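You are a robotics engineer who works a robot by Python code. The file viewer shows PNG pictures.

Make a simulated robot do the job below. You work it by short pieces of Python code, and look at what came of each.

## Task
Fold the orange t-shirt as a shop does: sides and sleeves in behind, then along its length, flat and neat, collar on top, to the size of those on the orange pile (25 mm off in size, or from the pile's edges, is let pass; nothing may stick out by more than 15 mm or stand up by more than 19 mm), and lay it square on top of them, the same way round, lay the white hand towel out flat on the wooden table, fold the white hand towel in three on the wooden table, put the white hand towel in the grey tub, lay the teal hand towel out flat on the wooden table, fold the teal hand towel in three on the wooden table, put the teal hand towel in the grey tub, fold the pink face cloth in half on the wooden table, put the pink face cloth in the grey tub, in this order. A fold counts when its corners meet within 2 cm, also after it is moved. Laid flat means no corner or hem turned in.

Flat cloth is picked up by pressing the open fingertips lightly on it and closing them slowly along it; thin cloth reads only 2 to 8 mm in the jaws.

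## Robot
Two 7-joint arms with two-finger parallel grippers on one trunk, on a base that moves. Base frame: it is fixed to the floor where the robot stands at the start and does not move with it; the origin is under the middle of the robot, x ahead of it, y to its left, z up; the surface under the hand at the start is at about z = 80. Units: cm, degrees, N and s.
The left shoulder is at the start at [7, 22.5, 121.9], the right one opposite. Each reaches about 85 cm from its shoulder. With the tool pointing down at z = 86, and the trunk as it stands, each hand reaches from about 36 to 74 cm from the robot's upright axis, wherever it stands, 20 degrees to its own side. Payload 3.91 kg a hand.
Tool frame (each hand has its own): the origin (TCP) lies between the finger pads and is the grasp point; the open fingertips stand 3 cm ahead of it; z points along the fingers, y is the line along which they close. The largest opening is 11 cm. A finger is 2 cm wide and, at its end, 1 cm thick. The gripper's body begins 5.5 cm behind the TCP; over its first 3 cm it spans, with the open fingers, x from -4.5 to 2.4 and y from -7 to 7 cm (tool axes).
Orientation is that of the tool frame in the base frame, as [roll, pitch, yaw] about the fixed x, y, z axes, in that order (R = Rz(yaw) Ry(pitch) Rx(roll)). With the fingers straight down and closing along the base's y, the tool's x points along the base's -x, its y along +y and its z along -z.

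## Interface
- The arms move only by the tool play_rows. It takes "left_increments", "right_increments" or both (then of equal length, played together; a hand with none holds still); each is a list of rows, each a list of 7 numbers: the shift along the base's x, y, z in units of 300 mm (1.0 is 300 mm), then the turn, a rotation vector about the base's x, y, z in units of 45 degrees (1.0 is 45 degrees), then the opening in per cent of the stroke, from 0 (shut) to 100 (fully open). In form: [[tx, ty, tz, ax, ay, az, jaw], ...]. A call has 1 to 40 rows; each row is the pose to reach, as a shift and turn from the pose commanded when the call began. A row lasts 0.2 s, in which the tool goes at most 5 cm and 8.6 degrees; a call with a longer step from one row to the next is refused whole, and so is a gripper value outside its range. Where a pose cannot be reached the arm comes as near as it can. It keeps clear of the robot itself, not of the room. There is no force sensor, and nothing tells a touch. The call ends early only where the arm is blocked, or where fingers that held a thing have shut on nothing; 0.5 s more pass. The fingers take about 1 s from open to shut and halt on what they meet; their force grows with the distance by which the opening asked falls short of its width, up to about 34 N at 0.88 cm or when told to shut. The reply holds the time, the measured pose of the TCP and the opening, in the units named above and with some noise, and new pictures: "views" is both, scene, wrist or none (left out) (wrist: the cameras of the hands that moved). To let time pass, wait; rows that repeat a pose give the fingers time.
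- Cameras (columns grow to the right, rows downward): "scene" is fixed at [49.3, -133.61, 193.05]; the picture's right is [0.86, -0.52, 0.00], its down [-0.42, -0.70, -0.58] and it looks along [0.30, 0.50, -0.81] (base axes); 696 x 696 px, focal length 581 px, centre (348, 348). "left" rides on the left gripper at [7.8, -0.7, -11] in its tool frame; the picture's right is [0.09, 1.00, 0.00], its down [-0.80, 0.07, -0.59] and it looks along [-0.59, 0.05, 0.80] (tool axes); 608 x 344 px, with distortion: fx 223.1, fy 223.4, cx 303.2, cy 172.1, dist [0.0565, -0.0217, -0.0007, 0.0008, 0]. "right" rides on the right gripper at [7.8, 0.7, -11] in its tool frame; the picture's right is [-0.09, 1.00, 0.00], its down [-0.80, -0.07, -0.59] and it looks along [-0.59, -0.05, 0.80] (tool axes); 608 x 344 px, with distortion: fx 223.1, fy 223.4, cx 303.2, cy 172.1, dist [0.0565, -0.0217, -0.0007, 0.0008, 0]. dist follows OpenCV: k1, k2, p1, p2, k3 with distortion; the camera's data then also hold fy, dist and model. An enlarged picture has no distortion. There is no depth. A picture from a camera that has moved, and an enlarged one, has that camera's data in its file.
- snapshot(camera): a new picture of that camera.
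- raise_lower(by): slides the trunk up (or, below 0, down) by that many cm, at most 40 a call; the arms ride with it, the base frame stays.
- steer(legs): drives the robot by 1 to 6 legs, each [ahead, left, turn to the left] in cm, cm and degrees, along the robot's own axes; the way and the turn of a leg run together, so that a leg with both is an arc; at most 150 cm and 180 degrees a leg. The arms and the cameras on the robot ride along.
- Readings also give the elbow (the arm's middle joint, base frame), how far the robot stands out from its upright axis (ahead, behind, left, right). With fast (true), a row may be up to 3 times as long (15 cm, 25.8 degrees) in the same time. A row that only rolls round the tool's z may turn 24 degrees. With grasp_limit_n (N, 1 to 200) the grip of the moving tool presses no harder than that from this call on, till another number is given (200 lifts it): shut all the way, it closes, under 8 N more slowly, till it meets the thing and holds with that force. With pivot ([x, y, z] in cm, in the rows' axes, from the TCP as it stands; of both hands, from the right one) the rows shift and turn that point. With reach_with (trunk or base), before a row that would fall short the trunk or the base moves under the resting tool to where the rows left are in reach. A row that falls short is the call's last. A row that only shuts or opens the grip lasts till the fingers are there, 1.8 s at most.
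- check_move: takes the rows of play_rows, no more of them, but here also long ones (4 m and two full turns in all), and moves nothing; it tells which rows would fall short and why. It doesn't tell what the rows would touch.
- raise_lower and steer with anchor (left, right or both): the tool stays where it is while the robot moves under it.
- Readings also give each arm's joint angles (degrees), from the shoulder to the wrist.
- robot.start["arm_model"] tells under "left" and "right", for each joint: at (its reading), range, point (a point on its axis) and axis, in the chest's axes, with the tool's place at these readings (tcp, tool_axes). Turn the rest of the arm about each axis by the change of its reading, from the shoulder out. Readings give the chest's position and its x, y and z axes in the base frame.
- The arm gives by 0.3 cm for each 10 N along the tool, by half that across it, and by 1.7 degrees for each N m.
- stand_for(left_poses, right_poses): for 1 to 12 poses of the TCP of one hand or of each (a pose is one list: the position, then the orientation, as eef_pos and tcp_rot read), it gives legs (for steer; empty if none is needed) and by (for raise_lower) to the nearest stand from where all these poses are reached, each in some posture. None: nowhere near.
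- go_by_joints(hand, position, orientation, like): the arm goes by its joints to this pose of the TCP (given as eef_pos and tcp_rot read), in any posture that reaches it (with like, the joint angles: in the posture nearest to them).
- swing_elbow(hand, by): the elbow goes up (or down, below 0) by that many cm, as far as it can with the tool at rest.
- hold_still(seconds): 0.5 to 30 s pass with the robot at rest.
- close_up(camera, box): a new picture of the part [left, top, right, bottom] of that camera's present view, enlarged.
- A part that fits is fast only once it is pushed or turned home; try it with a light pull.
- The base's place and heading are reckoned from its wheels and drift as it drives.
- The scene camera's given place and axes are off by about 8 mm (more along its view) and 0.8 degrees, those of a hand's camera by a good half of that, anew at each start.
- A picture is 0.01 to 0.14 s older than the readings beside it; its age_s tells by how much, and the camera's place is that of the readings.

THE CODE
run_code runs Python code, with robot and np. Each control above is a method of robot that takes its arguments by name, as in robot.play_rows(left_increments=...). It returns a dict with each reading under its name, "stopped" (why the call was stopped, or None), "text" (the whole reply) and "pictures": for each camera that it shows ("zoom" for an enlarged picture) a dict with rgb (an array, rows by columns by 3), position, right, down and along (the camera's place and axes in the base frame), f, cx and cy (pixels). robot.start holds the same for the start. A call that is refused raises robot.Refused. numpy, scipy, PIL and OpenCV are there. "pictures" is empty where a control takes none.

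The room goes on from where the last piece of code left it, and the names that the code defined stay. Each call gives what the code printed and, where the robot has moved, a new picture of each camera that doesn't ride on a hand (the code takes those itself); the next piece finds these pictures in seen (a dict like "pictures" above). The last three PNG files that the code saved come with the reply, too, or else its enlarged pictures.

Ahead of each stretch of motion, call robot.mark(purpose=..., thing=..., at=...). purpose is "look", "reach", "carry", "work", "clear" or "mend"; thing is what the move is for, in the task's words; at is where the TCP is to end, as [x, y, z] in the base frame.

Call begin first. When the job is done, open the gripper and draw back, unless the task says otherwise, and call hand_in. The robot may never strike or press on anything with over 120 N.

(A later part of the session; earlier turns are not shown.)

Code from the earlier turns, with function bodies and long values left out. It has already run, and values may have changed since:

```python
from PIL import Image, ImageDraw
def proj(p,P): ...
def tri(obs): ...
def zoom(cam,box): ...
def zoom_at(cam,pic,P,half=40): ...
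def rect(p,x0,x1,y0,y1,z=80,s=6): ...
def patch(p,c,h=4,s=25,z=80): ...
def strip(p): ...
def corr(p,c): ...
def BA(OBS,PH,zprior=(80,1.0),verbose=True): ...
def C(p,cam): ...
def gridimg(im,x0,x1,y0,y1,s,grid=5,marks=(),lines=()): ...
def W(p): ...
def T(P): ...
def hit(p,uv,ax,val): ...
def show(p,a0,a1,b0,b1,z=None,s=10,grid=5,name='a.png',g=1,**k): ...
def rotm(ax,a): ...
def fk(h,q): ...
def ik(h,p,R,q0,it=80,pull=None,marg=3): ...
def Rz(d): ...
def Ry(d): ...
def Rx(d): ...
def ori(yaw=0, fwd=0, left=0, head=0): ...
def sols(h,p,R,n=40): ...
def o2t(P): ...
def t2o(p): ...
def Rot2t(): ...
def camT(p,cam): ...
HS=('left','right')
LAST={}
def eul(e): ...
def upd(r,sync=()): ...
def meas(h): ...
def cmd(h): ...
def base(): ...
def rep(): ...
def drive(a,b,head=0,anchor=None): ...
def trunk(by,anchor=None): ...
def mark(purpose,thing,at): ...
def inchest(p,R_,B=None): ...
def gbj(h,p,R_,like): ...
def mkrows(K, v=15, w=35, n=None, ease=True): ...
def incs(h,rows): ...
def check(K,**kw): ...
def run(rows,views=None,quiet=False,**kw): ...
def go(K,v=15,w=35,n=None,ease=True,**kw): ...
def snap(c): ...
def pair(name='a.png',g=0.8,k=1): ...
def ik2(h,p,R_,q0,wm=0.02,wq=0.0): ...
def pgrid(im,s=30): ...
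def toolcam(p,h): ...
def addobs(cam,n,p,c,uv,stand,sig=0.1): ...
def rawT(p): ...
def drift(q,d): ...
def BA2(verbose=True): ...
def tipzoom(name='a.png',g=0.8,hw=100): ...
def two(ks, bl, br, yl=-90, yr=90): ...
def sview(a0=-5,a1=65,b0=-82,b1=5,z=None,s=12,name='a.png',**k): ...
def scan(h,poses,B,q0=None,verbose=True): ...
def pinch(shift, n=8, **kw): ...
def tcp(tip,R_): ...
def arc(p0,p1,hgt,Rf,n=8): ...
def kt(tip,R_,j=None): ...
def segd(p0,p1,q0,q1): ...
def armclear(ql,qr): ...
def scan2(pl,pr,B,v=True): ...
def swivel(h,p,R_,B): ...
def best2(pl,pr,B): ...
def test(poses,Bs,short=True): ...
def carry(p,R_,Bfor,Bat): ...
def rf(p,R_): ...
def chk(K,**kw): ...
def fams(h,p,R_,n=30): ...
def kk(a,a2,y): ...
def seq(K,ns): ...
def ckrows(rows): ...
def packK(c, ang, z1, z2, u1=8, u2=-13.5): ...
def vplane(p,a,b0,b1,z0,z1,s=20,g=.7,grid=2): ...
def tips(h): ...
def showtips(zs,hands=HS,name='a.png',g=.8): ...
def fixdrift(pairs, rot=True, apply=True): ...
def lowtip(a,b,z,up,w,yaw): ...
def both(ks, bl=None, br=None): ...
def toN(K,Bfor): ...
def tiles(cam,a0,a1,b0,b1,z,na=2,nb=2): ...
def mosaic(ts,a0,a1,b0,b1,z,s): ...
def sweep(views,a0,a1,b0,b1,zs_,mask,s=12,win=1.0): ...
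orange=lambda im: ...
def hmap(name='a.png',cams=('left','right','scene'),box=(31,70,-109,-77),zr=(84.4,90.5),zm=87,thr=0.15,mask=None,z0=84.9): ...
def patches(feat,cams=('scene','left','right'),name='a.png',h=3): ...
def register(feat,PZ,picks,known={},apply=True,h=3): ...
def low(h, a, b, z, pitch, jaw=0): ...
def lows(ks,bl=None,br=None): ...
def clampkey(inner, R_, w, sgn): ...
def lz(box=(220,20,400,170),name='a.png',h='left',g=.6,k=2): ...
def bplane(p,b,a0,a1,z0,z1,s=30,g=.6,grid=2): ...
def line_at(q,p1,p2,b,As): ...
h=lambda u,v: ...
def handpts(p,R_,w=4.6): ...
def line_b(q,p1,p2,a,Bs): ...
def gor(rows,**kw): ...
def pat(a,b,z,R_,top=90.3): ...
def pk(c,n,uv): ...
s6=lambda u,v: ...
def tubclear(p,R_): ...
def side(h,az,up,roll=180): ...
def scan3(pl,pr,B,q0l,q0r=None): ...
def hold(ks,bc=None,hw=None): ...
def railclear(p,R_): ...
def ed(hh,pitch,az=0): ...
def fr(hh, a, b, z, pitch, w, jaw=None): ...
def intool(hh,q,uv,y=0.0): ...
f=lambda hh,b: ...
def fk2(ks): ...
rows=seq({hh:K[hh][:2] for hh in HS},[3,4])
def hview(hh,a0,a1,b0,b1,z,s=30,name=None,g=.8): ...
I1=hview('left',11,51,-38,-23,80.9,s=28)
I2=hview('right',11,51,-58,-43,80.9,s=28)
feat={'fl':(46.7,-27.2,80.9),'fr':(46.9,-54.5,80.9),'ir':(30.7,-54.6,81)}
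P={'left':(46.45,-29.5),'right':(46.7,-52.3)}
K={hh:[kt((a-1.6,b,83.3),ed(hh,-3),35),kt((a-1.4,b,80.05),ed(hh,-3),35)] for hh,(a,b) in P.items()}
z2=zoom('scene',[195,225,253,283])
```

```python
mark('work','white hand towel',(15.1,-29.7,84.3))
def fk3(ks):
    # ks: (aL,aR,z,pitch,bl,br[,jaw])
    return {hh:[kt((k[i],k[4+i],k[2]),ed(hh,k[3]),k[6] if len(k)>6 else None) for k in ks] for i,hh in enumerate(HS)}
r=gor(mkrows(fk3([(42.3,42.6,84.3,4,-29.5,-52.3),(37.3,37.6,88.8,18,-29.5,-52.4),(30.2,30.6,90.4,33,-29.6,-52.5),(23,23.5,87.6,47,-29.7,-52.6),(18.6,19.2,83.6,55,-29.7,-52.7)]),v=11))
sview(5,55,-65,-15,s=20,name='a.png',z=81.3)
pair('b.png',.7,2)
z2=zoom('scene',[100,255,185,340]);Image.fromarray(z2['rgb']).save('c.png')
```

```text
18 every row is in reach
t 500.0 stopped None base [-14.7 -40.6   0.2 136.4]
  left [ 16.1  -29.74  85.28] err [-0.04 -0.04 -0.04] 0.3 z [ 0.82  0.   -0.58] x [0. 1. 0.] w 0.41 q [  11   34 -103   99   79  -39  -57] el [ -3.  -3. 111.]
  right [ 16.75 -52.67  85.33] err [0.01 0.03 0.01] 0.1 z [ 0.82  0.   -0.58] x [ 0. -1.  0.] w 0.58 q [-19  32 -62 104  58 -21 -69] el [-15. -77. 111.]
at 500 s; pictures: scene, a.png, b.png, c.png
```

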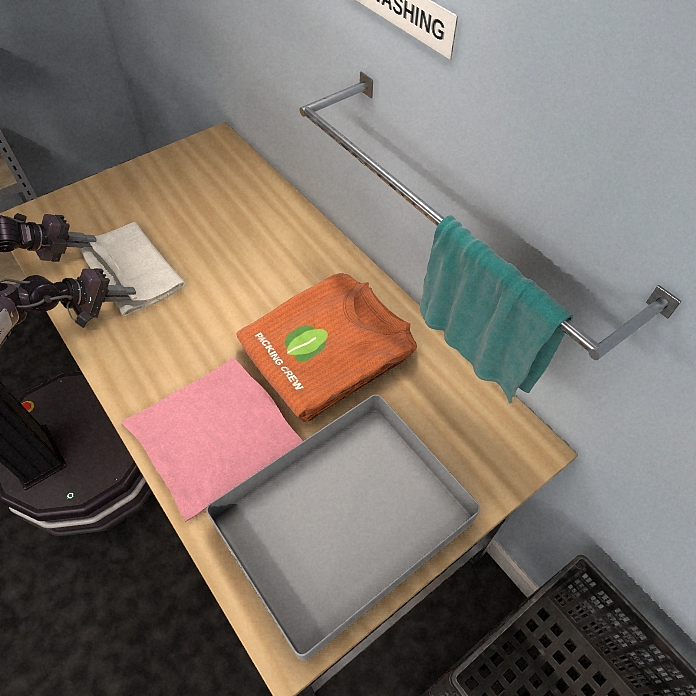

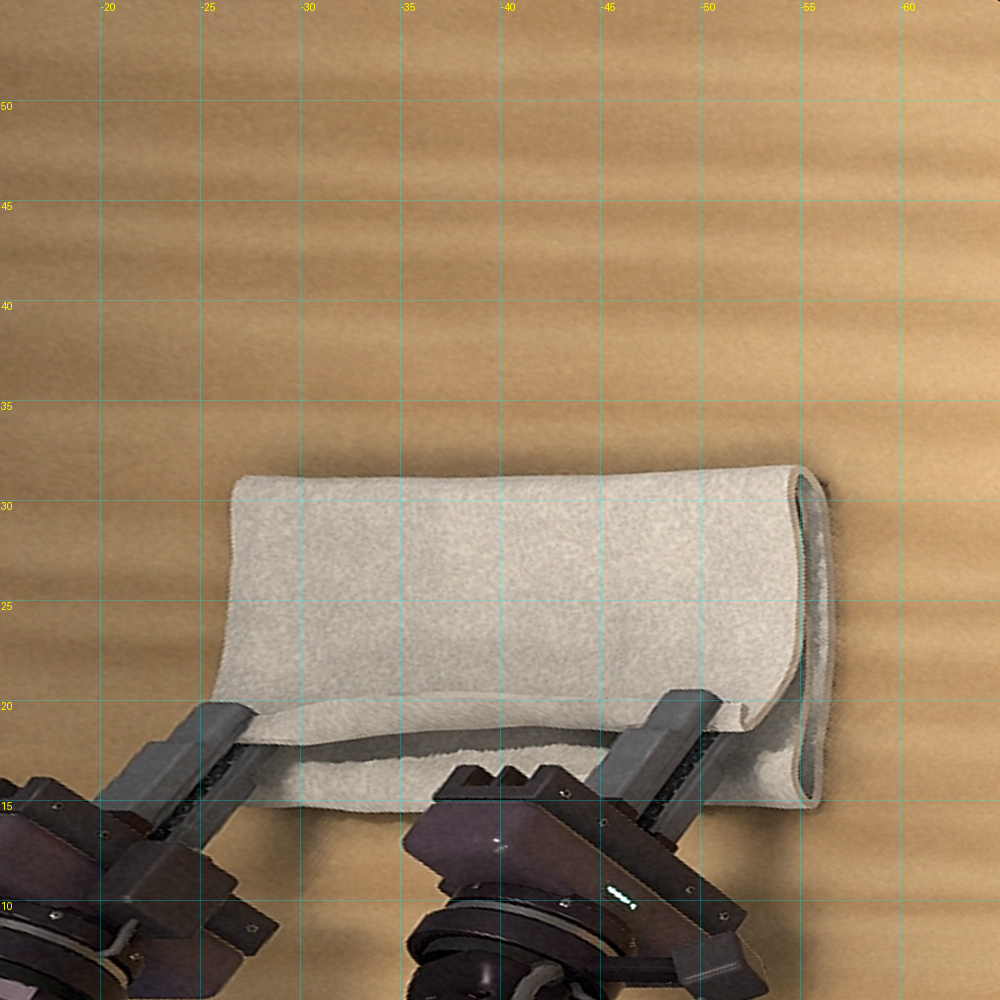

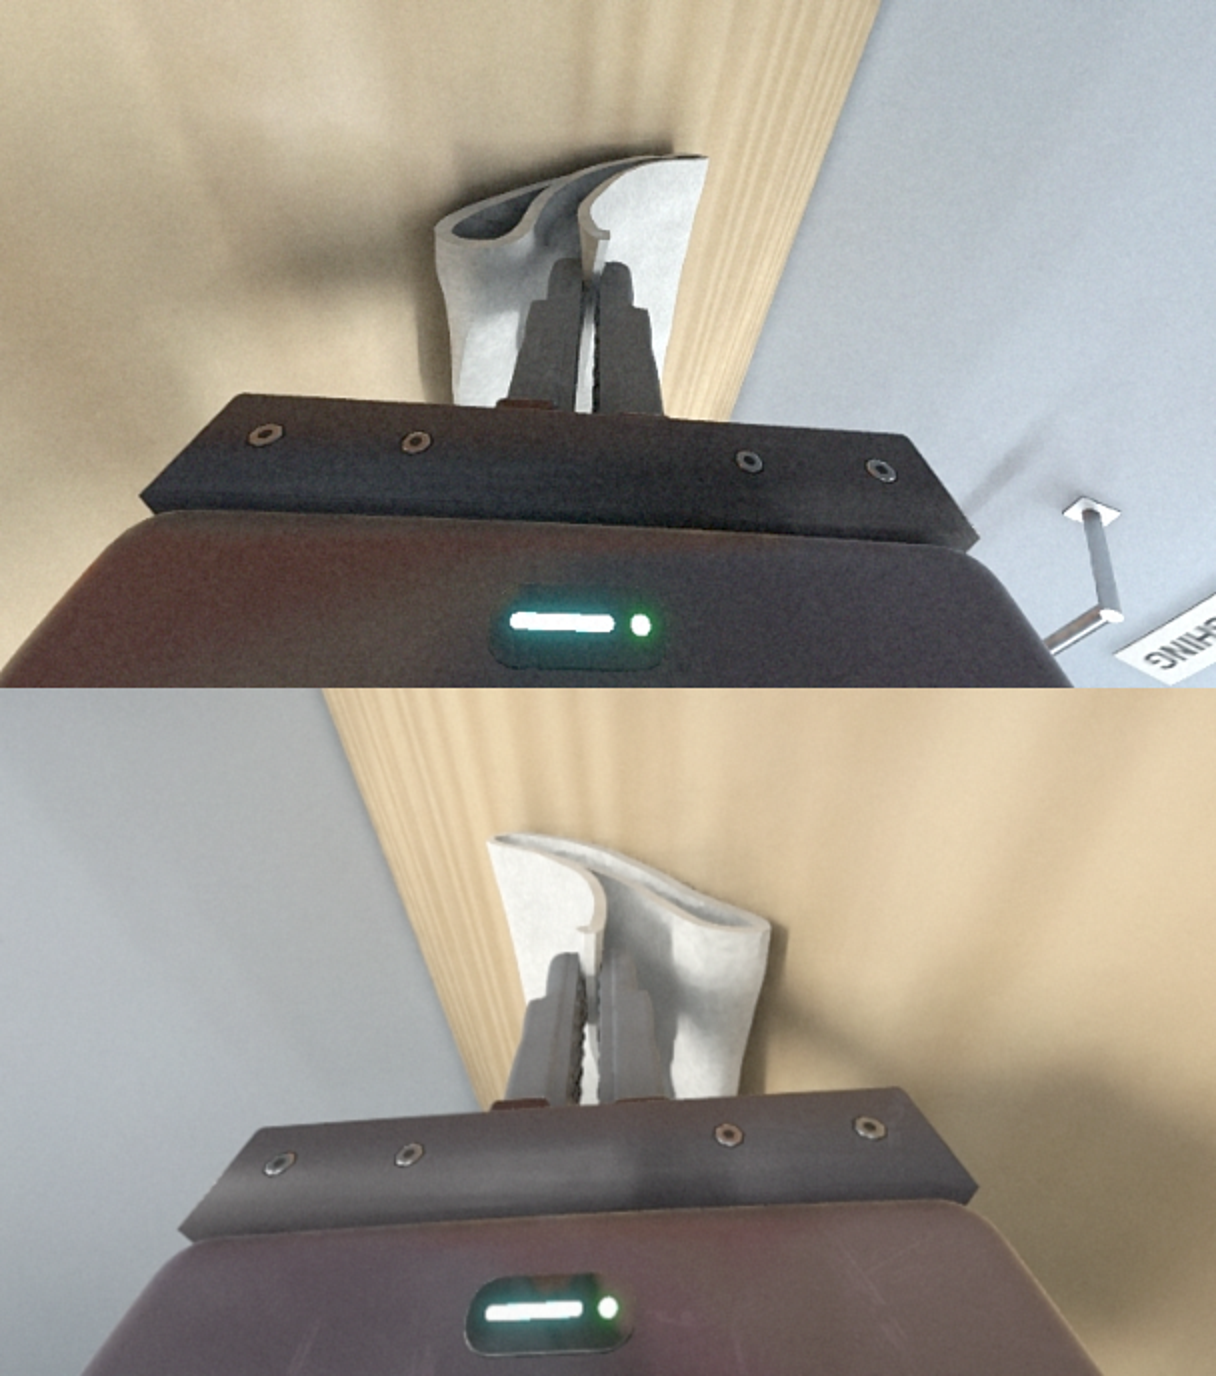

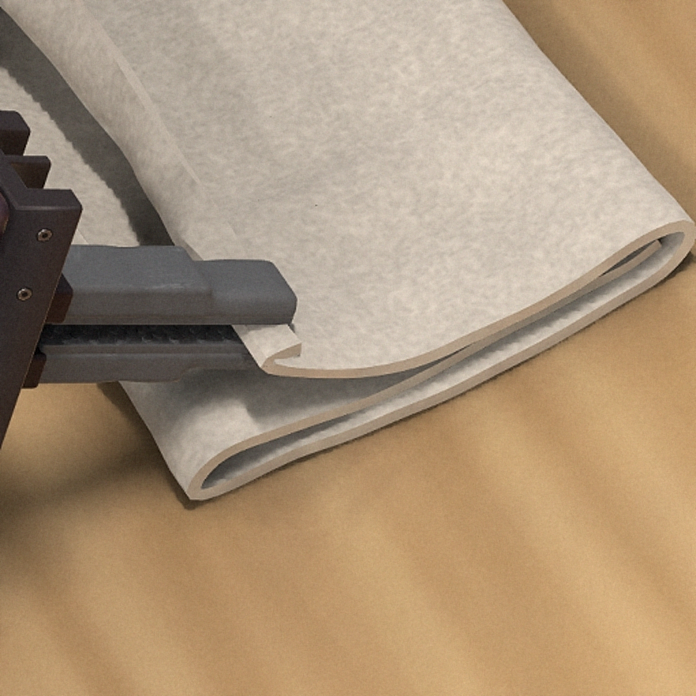

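```python
r=gor(seq(fk3([(17.4,17.9,82.8,55,-29.7,-52.7),(17.5,18.0,83.3,55,-29.7,-52.7,17)]),[3,3]))
pair('b.png',.7,2)
z2=zoom('scene',[100,255,185,340]);Image.fromarray(z2['rgb']).save('c.png')
```

```text
6 every row is in reach
t 501.8 stopped None base [-14.7 -40.6   0.2 136.5]
  left [ 15.07 -29.74  84.98] err [ 0.03 -0.04 -0.04] 0.5 z [ 0.81 -0.   -0.58] x [0. 1. 0.] w 1.9 q [  2  35 -92 100  74 -33 -60] el [ -7.  -3. 111.]
  right [ 15.57 -52.69  84.96] err [ 0.02  0.01 -0.06] 0.2 z [ 0.82 -0.   -0.58] x [-0. -1.  0.] w 1.87 q [-20  32 -63 103  58 -20 -69] el [-16. -77. 111.]
at 502 s; pictures: scene, b.png, c.png
```

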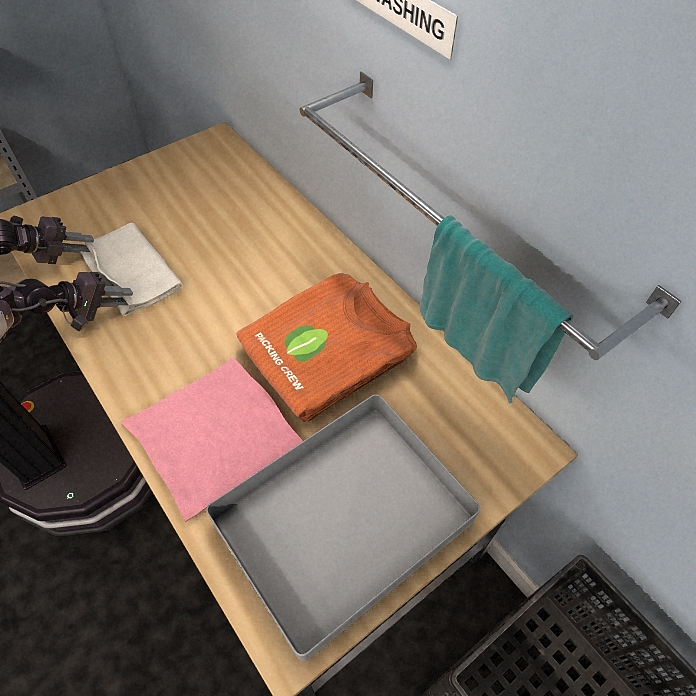

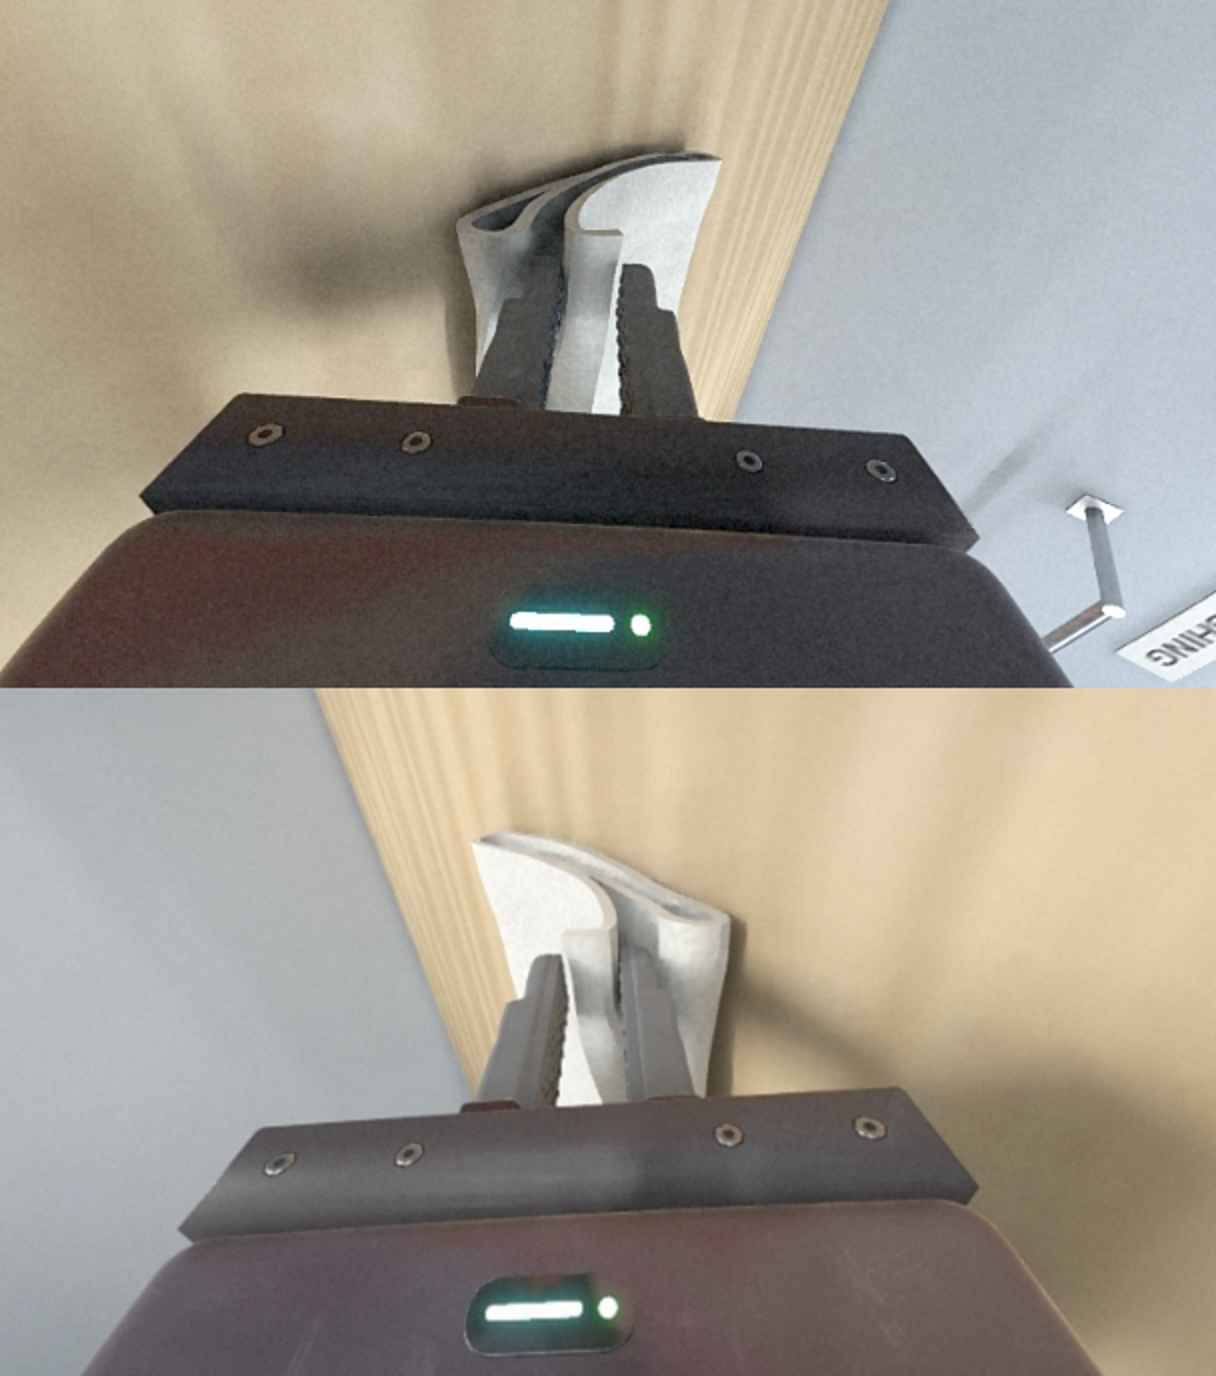

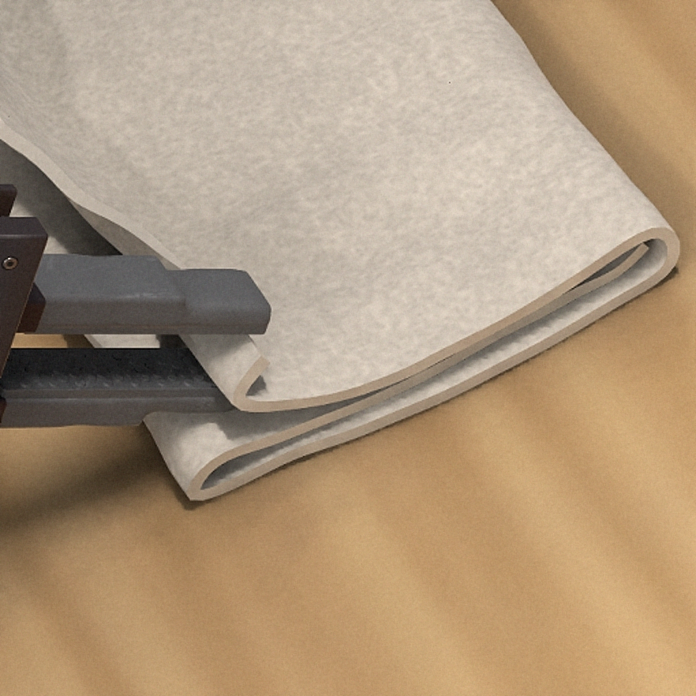

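```python
mark('clear','white hand towel',(9,-29.7,86))
r=gor(mkrows(fk3([(15.4,15.9,83.2,55,-29.7,-52.7,17),(13.2,13.7,82.9,54,-29.7,-52.7,17),(11.0,11.5,84.5,50,-29.7,-52.7,17)]),v=6))
sview(5,40,-62,-20,s=24,name='a.png',z=81.5)
pair('b.png',.7,2)
z2=zoom('scene',[100,255,185,340]);Image.fromarray(z2['rgb']).save('c.png')
```

```text
8 every row is in reach
t 504.4 stopped None base [-14.7 -40.6   0.2 136.4]
  left [  8.77 -29.75  86.35] err [ 0.07 -0.05 -0.08] 0.2 z [ 0.77  0.   -0.64] x [0. 1. 0.] w 1.9 q [-17  35 -80 108  72 -25 -71] el [-15.  -3. 112.]
  right [  9.32 -52.68  86.4 ] err [ 0.12  0.02 -0.03] 0.2 z [ 0.77  0.   -0.64] x [ 0. -1. -0.] w 1.87 q [-27  35 -66 110  64 -20 -73] el [-19. -79. 113.]
at 504 s; pictures: scene, a.png, b.png, c.png
```

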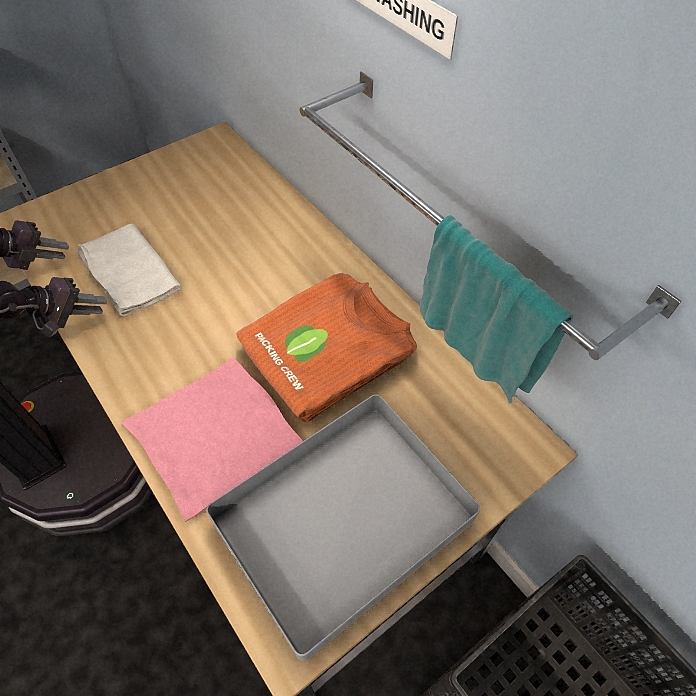

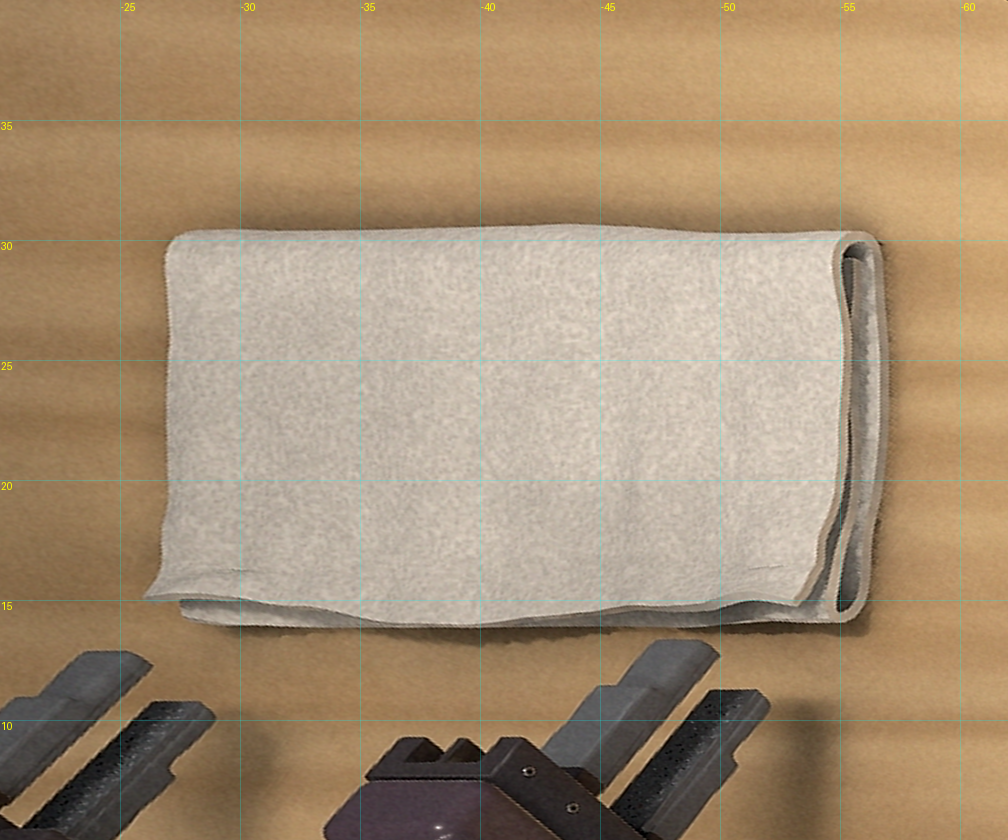

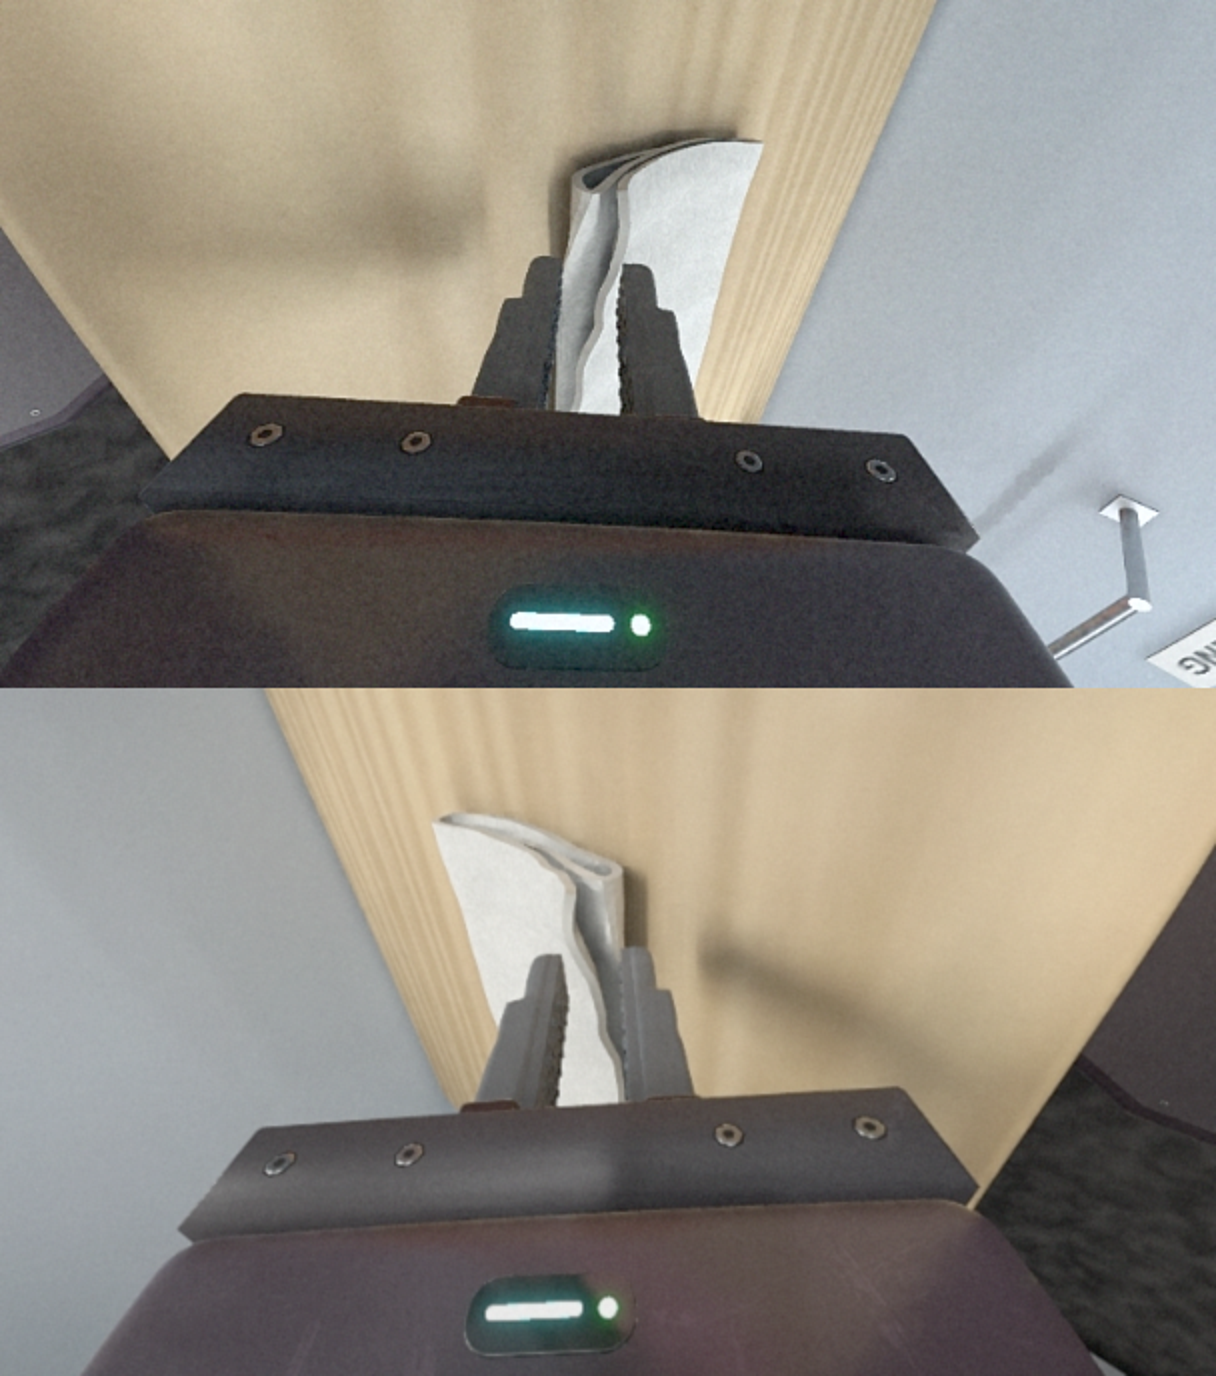

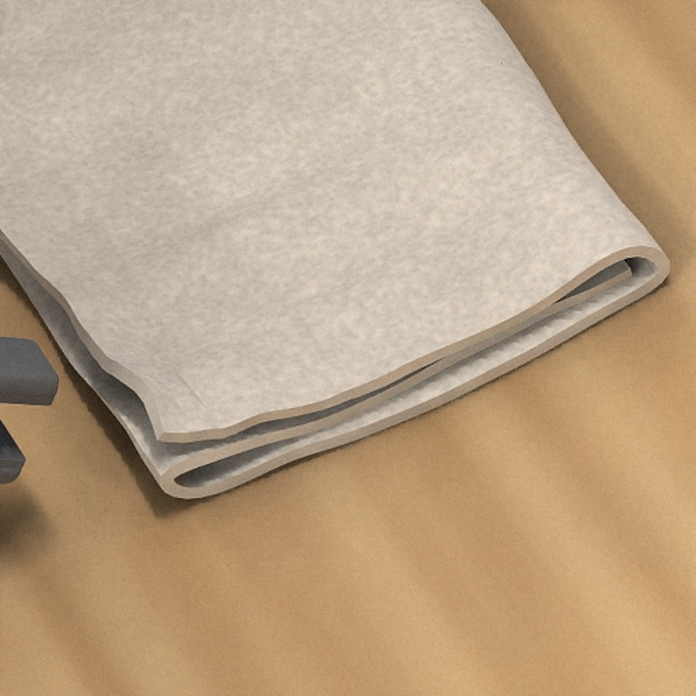

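```python
q2=camT(z2,'scene')
ql=lz((270,50,390,120),'a.png','left',k=2);qr=lz((205,45,325,115),'b.png','right',k=2)
z3=zoom('scene',[65,215,123,273]);q3=camT(z3,'scene');Image.fromarray(z3['rgb']).save('c.png')
```

```text
at 504 s; pictures: a.png, b.png, c.png
```

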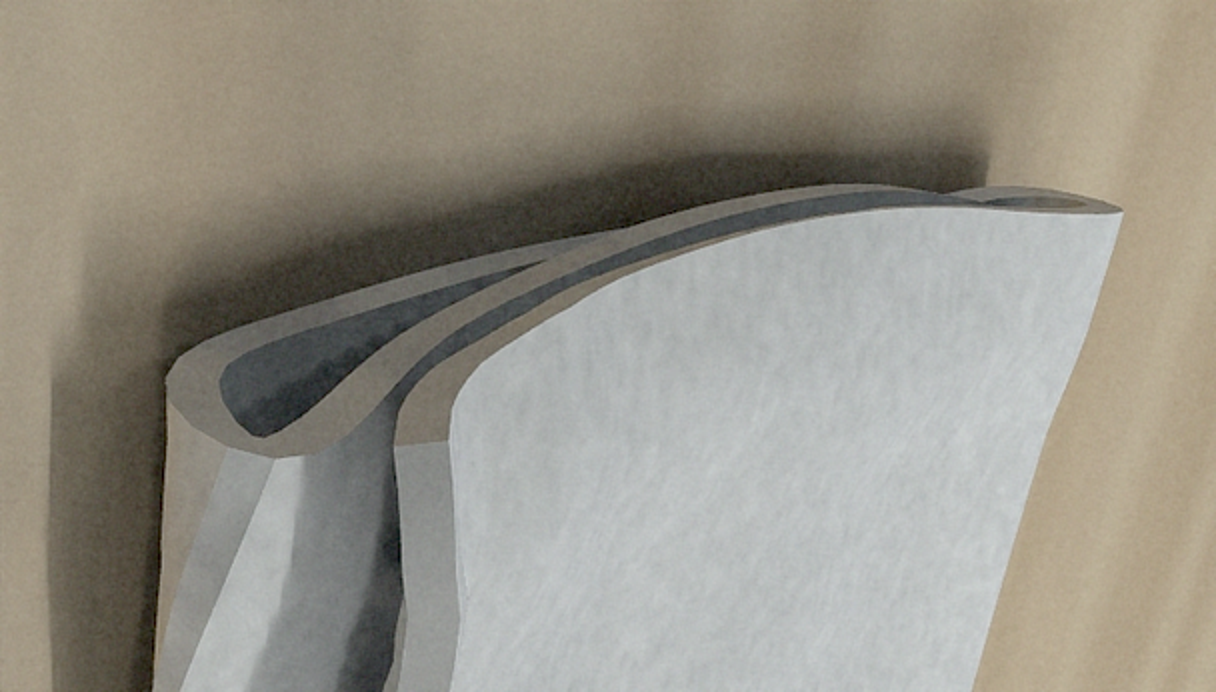

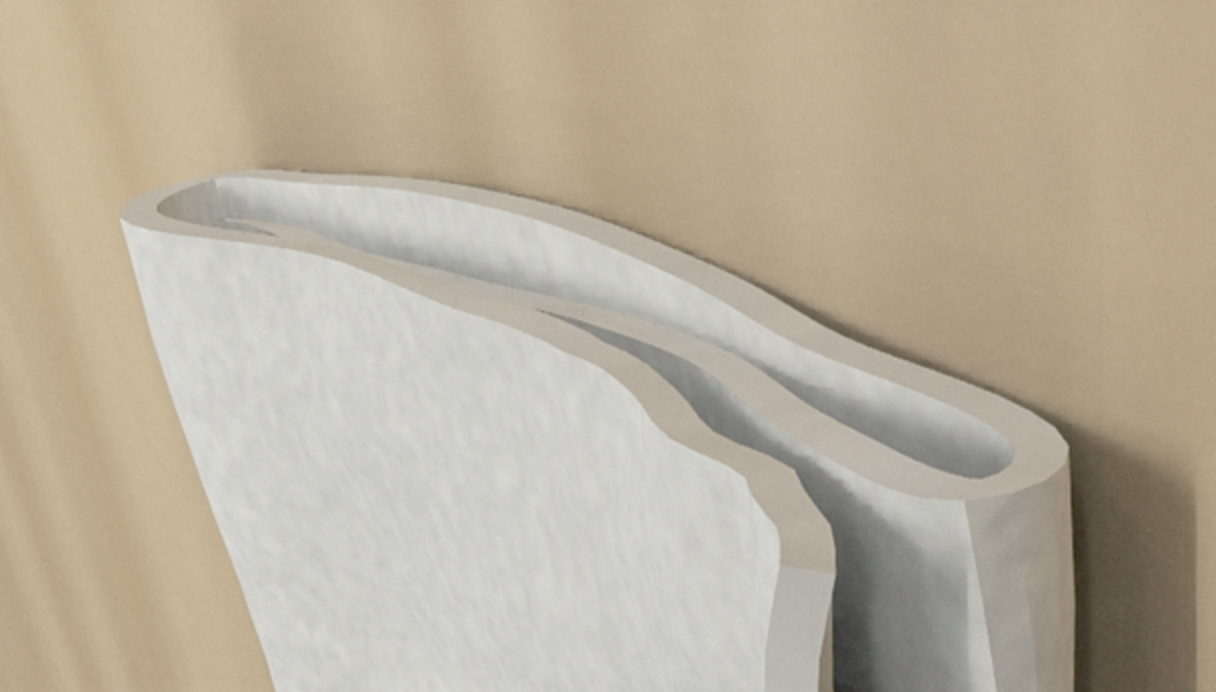

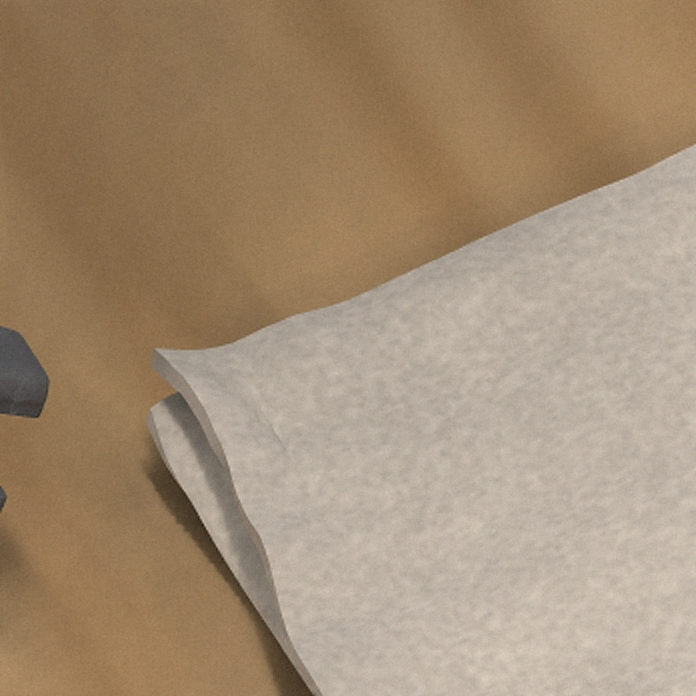

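```python
hf=lambda u,v:(u/2,v/2)
cl=tri([(q3,(154,356)),(ql,hf(422,444))]);nl=tri([(q3,(153,418)),(ql,hf(222,430))])
cr=tri([(q2,(160,438)),(qr,hf(806,570))]);nr=tri([(q2,(168,481)),(qr,hf(1010,478))])
for n,x in(('cl',cl),('nl',nl),('cr',cr),('nr',nr)):print(n,x[0].round(2),x[1])
print(np.linalg.norm(cl[0]-nl[0]),np.linalg.norm(cr[0]-nr[0]))
ir=tri([(q2,(629,268)),(qr,hf(225,221))]);fr2=tri([(q2,(662,264)),(qr,hf(180,190))]);print(ir,fr2)
```

```text
cl [ 14.86 -27.64  82.69] [0.09, 0.09]
nl [ 14.19 -27.78  81.24] [0.13, 0.13]
cr [ 14.73 -54.4   82.78] [0.0, 0.0]
nr [ 14.33 -54.64  81.09] [0.12, 0.12]
1.6004283146092624 1.7526346464245033
(array([ 29.35363157, -54.93786859,  80.77310563]), [0.08, 0.08]) (array([ 30.27547574, -55.28582638,  80.79167682]), [0.02, 0.02])
at 504 s; pictures: none, as the robot has not moved
```

```python
for B in([-14.7,-40.6,0,136.4],[-14.7,-40.6,0,144.4]):
    print(B)
    f=lambda hh,b:[fr(hh,15,b,87,25,5)[:2],fr(hh,17.3,b,84,10,5)[:2],fr(hh,17.3,b,81,8,5)[:2]]
    scan3(f('left',-30.5),f('right',-51.8),B,LAST['left_joint angles'],LAST['right_joint angles'])
for B in([-27.5,-40.6,0,136.4],[-27.5,-40.6,0,144.4]):
    print(B)
    f=lambda hh,b:[fr(hh,4.5,b,81,8,5)[:2],fr(hh,0.5,b,81,45,5)[:2],fr(hh,0.5,b,81.3,55,1.2)[:2],fr(hh,10,b,98,45,1.2)[:2],fr(hh,18,b,108,40,1.2)[:2]]
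    scan3(f('left',-30.5),f('right',-51.8),B,[-14,24,-32,108,-15,-73,-37])
for B in([-26,-128,0,136.4],[-26,-128,0,144.4]):
    print(B)
    f=lambda hh,b:[kt((20,b,108),ed(hh,40))[:2],kt((40,b,100),ed(hh,35))[:2],kt((38,b,90),ed(hh,40))[:2],kt((33,b,82.5),ed(hh,45))[:2],kt((29,b,83),ed(hh,40))[:2],kt((16,b,82.5),ed(hh,15))[:2]]
    scan3(f('left',-117.3),f('right',-138.6),B,[-14,24,-32,108,-15,-73,-37])
for fn in [handpts]:
    for k in [kt((33,-117.3,82.5),ed('left',45)),kt((16,-117.3,82.5),ed('left',15))]:
        P=handpts(k[0],k[1]);print(P[:12].round(1)[[0,1,6,7]].tolist(),P[-4:].round(1).tolist())
```

```text
[-14.7, -40.6, 0, 136.4]
  L [-22  29 -58 121  59 -59 -87] 0.0 23 R [-26  30 -53 122  53 -58 -84] 0.0 22 clear 10.3 el [-17.  -5. 111.] [-18. -77. 112.]
  L [-21  18 -41 114  40 -78 -86] 0.0 30 R [-24  17 -37 116  35 -77 -85] 0.0 28 clear 10.3 el [-17. -10. 109.] [-18. -71. 109.]
  L [-22  14 -36 109  30 -75 -81] 0.0 35 R [-24  14 -32 110  26 -75 -81] 0.0 34 clear 10.3 el [-18. -12. 109.] [-19. -69. 109.]
[-14.7, -40.6, 0, 144.4]
  L [-17  32 -60 106  39 -53 -61] 0.0 38 R [-24  29 -50 108  36 -50 -66] 0.0 36 clear 10.3 el [-15.  -4. 119.] [-18. -76. 119.]
  L [-20  18 -37 101  13 -67 -62] 0.0 41 R [-23  15 -32 101  14 -65 -68] 0.0 38 clear 10.3 el [-16. -10. 117.] [-18. -70. 117.]
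  L [-18  15 -35  94   9 -64 -61] 0.0 38 R [-21  13 -30  95  10 -63 -66] 0.0 36 clear 10.3 el [-16. -11. 116.] [-17. -69. 116.]
[-27.5, -40.6, 0, 136.4]
  L [-17  23 -35 110 -12 -76 -38] 0.0 34 R [-20  23 -31 111 -13 -75 -39] 0.0 33 clear 10.3 el [-28.  -7. 109.] [-29. -74. 110.]
  L [-26  27 -62 101  56 -23 -71] 0.0 28 R [-30  27 -56 102  52 -21 -71] 0.0 32 clear 10.3 el [-32.  -6. 111.] [-34. -75. 112.]
  L [-31  23 -56  97  55  -8 -73] 0.0 29 R [-34  23 -51  99  51  -6 -74] 0.0 32 clear 10.3 el [-34.  -8. 112.] [-36. -73. 112.]
  L [ -28   13  -46  131   61  -43 -114] 0.0 13 R [ -27   18  -46  132   61  -45 -108] 0.0 12 clear 6.6 el [-33. -13. 110.] [-32. -71. 110.]
  L [ -11  -23  -34  130   84  -50 -167] 1.2 0 R [ -11  -23  -31  131   84  -52 -169] 1.1 0 clear -0.7 el [-24. -31. 109.] [-24. -50. 109.]
[-27.5, -40.6, 0, 144.4]
  L [-12  23 -42  94  -6 -64 -38] 0.0 46 R [-13  23 -39  95  -8 -64 -38] 0.0 46 clear 10.3 el [-25.  -8. 116.] [-26. -74. 117.]
  L [-15  23 -71  79  54 -21 -54] 0.0 30 R [-16  25 -70  80  53 -21 -53] 0.0 31 clear 10.3 el [-28.  -8. 117.] [-28. -74. 117.]
  L [-19  19 -65  75  57  -7 -57] 0.0 27 R [-20  21 -65  76  57  -7 -56] 0.0 27 clear 10.3 el [-30. -10. 117.] [-30. -72. 117.]
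  L [-15  29 -58 117  57 -44 -83] 0.0 27 R [-15  32 -57 118  54 -44 -79] 0.0 26 clear 10.3 el [-27.  -5. 118.] [-27. -78. 119.]
  L [ 12  33 -62 124  57 -76 -79] 0.0 20 R [  4  31 -54 125  54 -74 -85] 0.0 19 clear 10.3 el [-15.  -3. 119.] [-18. -77. 118.]
[-26, -128, 0, 136.4]
  L [  2  19 -24 133 -34 -91 -26] 0.0 11 R [  1  19 -23 133 -34 -91 -26] 0.0 11 clear 10.3 el [-16. -96. 108.] [ -17. -159.  108.]
  L [ 29  11 -26  84 -24 -72 -39] 0.0 34 R [ 29  11 -26  84 -25 -72 -39] 0.0 34 clear 10.3 el [  -3. -100.  111.] [  -3. -155.  112.]
  L [ 25  18 -43  79  -5 -55 -41] 0.0 41 R [ 25  18 -42  79  -5 -55 -41] 0.0 41 clear 10.3 el [ -6. -97. 111.] [  -6. -159.  111.]
  L [ 19  22 -55  76  14 -44 -42] 0.0 45 R [ 19  21 -55  76  13 -43 -42] 0.0 44 clear 10.3 el [ -9. -96. 110.] [  -9. -160.  110.]
  L [ 15  25 -54  85  10 -51 -40] 0.0 48 R [ 15  25 -53  85  10 -50 -41] 0.0 48 clear 10.3 el [-11. -94. 110.] [ -11. -162.  110.]
  L [ -2  18 -30  99 -25 -74 -32] 0.0 41 R [ -4  17 -29 100 -18 -74 -40] 0.0 40 clear 10.3 el [-18. -97. 108.] [ -19. -158.  107.]
[-26, -128, 0, 144.4]
  L [ 12  41 -50 126  -4 -78 -26] 0.0 18 R [ 11  41 -49 126  -3 -77 -27] 0.0 18 clear 10.3 el [-13. -87. 121.] [ -13. -169.  122.]
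  L [ 30  15 -37  74 -18 -60 -35] 0.0 38 R [ 30  15 -37  74 -17 -60 -37] 0.0 38 clear 10.3 el [ -3. -99. 120.] [  -3. -157.  120.]
  L [ 27  15 -51  63   0 -43 -38] 0.0 38 R [ 27  15 -50  63   1 -43 -39] 0.0 38 clear 10.3 el [ -5. -99. 119.] [  -5. -157.  119.]
  L [ 22  14 -60  55  16 -30 -38] 0.0 37 R [ 21  13 -58  55  16 -30 -39] 0.0 36 clear 10.3 el [  -7. -100.  117.] [  -8. -156.  117.]
  L [ 18  19 -59  66  13 -38 -38] 0.0 42 R [ 17  18 -57  66  13 -38 -39] 0.0 41 clear 10.3 el [-10. -97. 117.] [ -10. -158.  117.]
  L [  3  20 -40  84 -14 -61 -34] 0.0 43 R [  2  19 -39  84 -14 -61 -35] 0.0 42 clear 10.3 el [-16. -96. 116.] [ -17. -159.  116.]
[[22.0, -121.8, 83.6], [19.9, -121.8, 85.7], [22.0, -114.9, 83.6], [19.9, -114.9, 85.7]] [[23.1, -107.8, 89.6], [20.3, -107.8, 92.4], [25.9, -107.8, 92.4], [23.1, -107.8, 95.2]]
[[7.0, -121.8, 88.9], [6.3, -121.8, 91.8], [7.0, -114.9, 88.9], [6.3, -114.9, 91.8]] [[11.0, -107.8, 93.6], [9.9, -107.8, 97.4], [14.8, -107.8, 94.6], [13.8, -107.8, 98.5]]
at 504 s; pictures: none, as the robot has not moved
```

```python
BL,BR=-30.0,-52.3
mark('reach','white hand towel',fr('left',17.2,BL,80.9,5,5)[0])
trunk(8)
K={hh:[fr(hh,15.5,b,89,22,5),fr(hh,17.3,b,84.5,7,5),fr(hh,17.3,b,80.9,5,5)] for hh,b in(('left',BL),('right',BR))}
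r=gor(mkrows(K,v=8))
pair('b.png',.7,2)
z2=zoom('scene',[100,255,185,340]);Image.fromarray(z2['rgb']).save('c.png')
```

```text
t 505.9 stopped None base [-14.7 -40.6   0.2 144.4]
  left [  8.84 -29.71  94.28] err [0. 0. 0.] 0.0 z [ 0.77  0.   -0.64] x [0. 1. 0.] w 1.9 q [-17  35 -79 108  72 -25 -71] el [-15.  -3. 120.]
  right [  9.33 -52.64  94.33] err [0. 0. 0.] 0.0 z [ 0.76  0.   -0.64] x [ 0. -1. -0.] w 1.87 q [-27  34 -66 110  64 -20 -73] el [-18. -79. 121.]
11 every row is in reach
t 508.9 stopped None base [-14.7 -40.6   0.2 144.4]
  left [ 14.53 -29.99  83.74] err [-0.02  0.01  0.07] 0.1 z [ 0.09 -0.   -1.  ] x [-0.  1. -0.] w 5.0 q [-17  16 -33  94  -2 -67 -52] el [-15. -11. 116.]
  right [ 14.56 -52.33  83.77] err [ 0.02 -0.03  0.1 ] 0.3 z [ 0.09 -0.   -1.  ] x [ 0. -1.  0.] w 4.96 q [-20  14 -29  95   3 -67 -61] el [-16. -69. 116.]
at 509 s; pictures: scene, b.png, c.png
```

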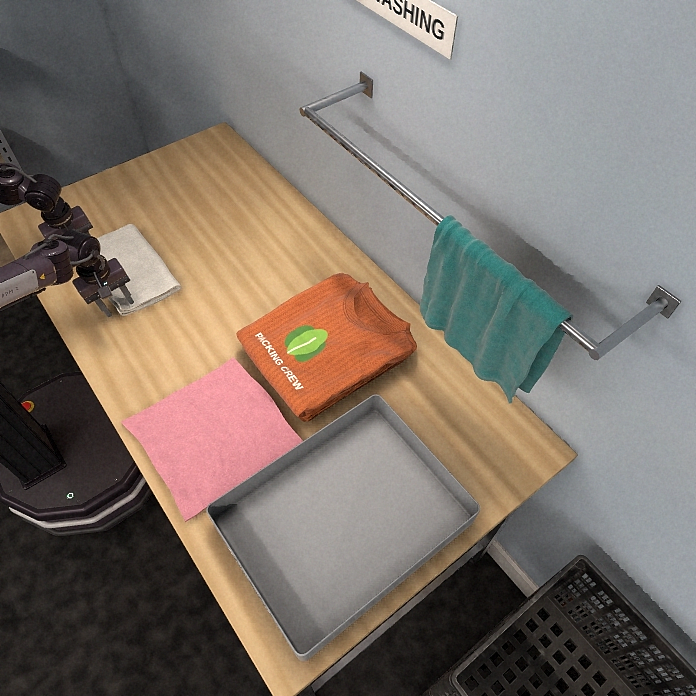

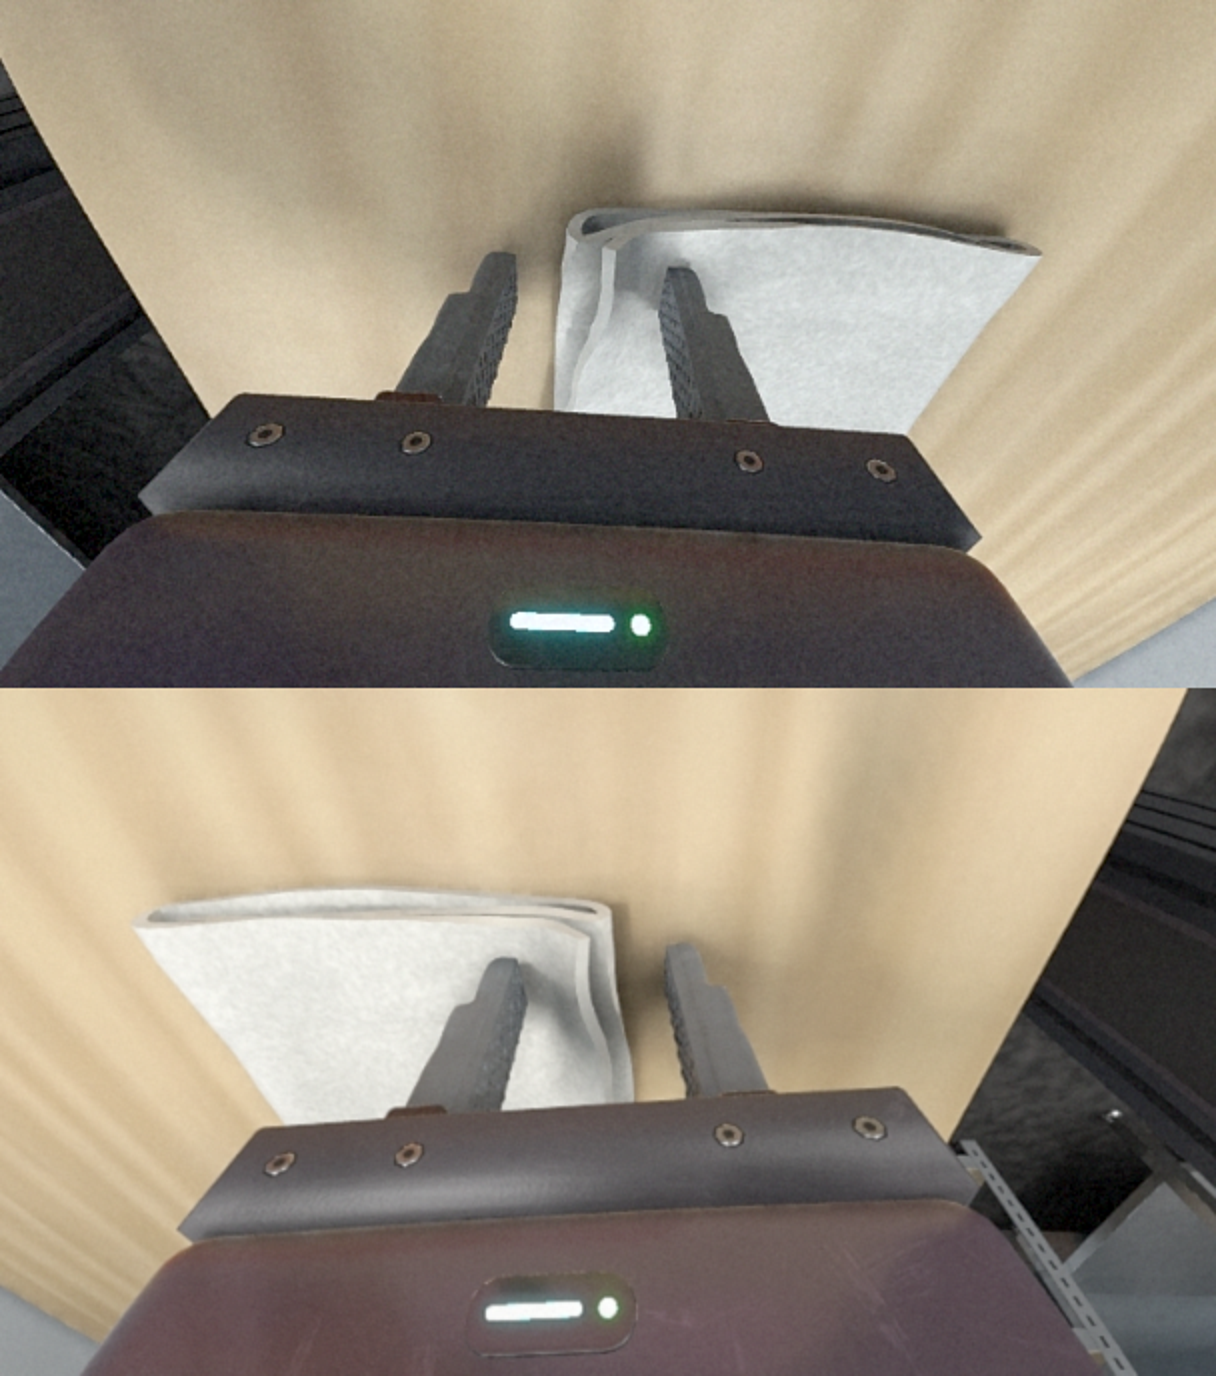

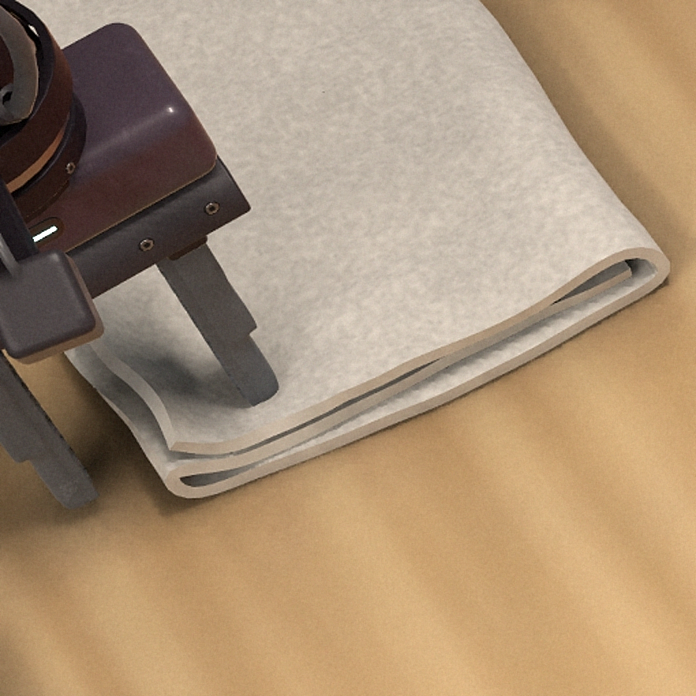

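```python
mark('carry','white hand towel',fr('left',0.8,BL,81,55,5)[0])
K={hh:[fr(hh,15.3,b,80.87,5,5)] for hh,b in(('left',BL),('right',BR))}
r=gor(mkrows(K,v=5))
pair('b.png',.7,2)
z2=zoom('scene',[95,258,180,343]);Image.fromarray(z2['rgb']).save('c.png')
```

```text
5 every row is in reach
t 510.1 stopped None base [-14.7 -40.6   0.2 144.4]
  left [ 12.61 -30.01  83.76] err [ 0.06 -0.01  0.12] 0.3 z [ 0.09 -0.   -1.  ] x [-0.  1. -0.] w 5.0 q [-19  18 -35  96   0 -66 -51] el [-16. -10. 117.]
  right [ 12.61 -52.32  83.79] err [ 0.06 -0.02  0.15] 0.3 z [ 0.09 -0.   -1.  ] x [ 0. -1.  0.] w 5.0 q [-22  16 -31  97   5 -66 -60] el [-17. -70. 117.]
at 510 s; pictures: scene, b.png, c.png
```

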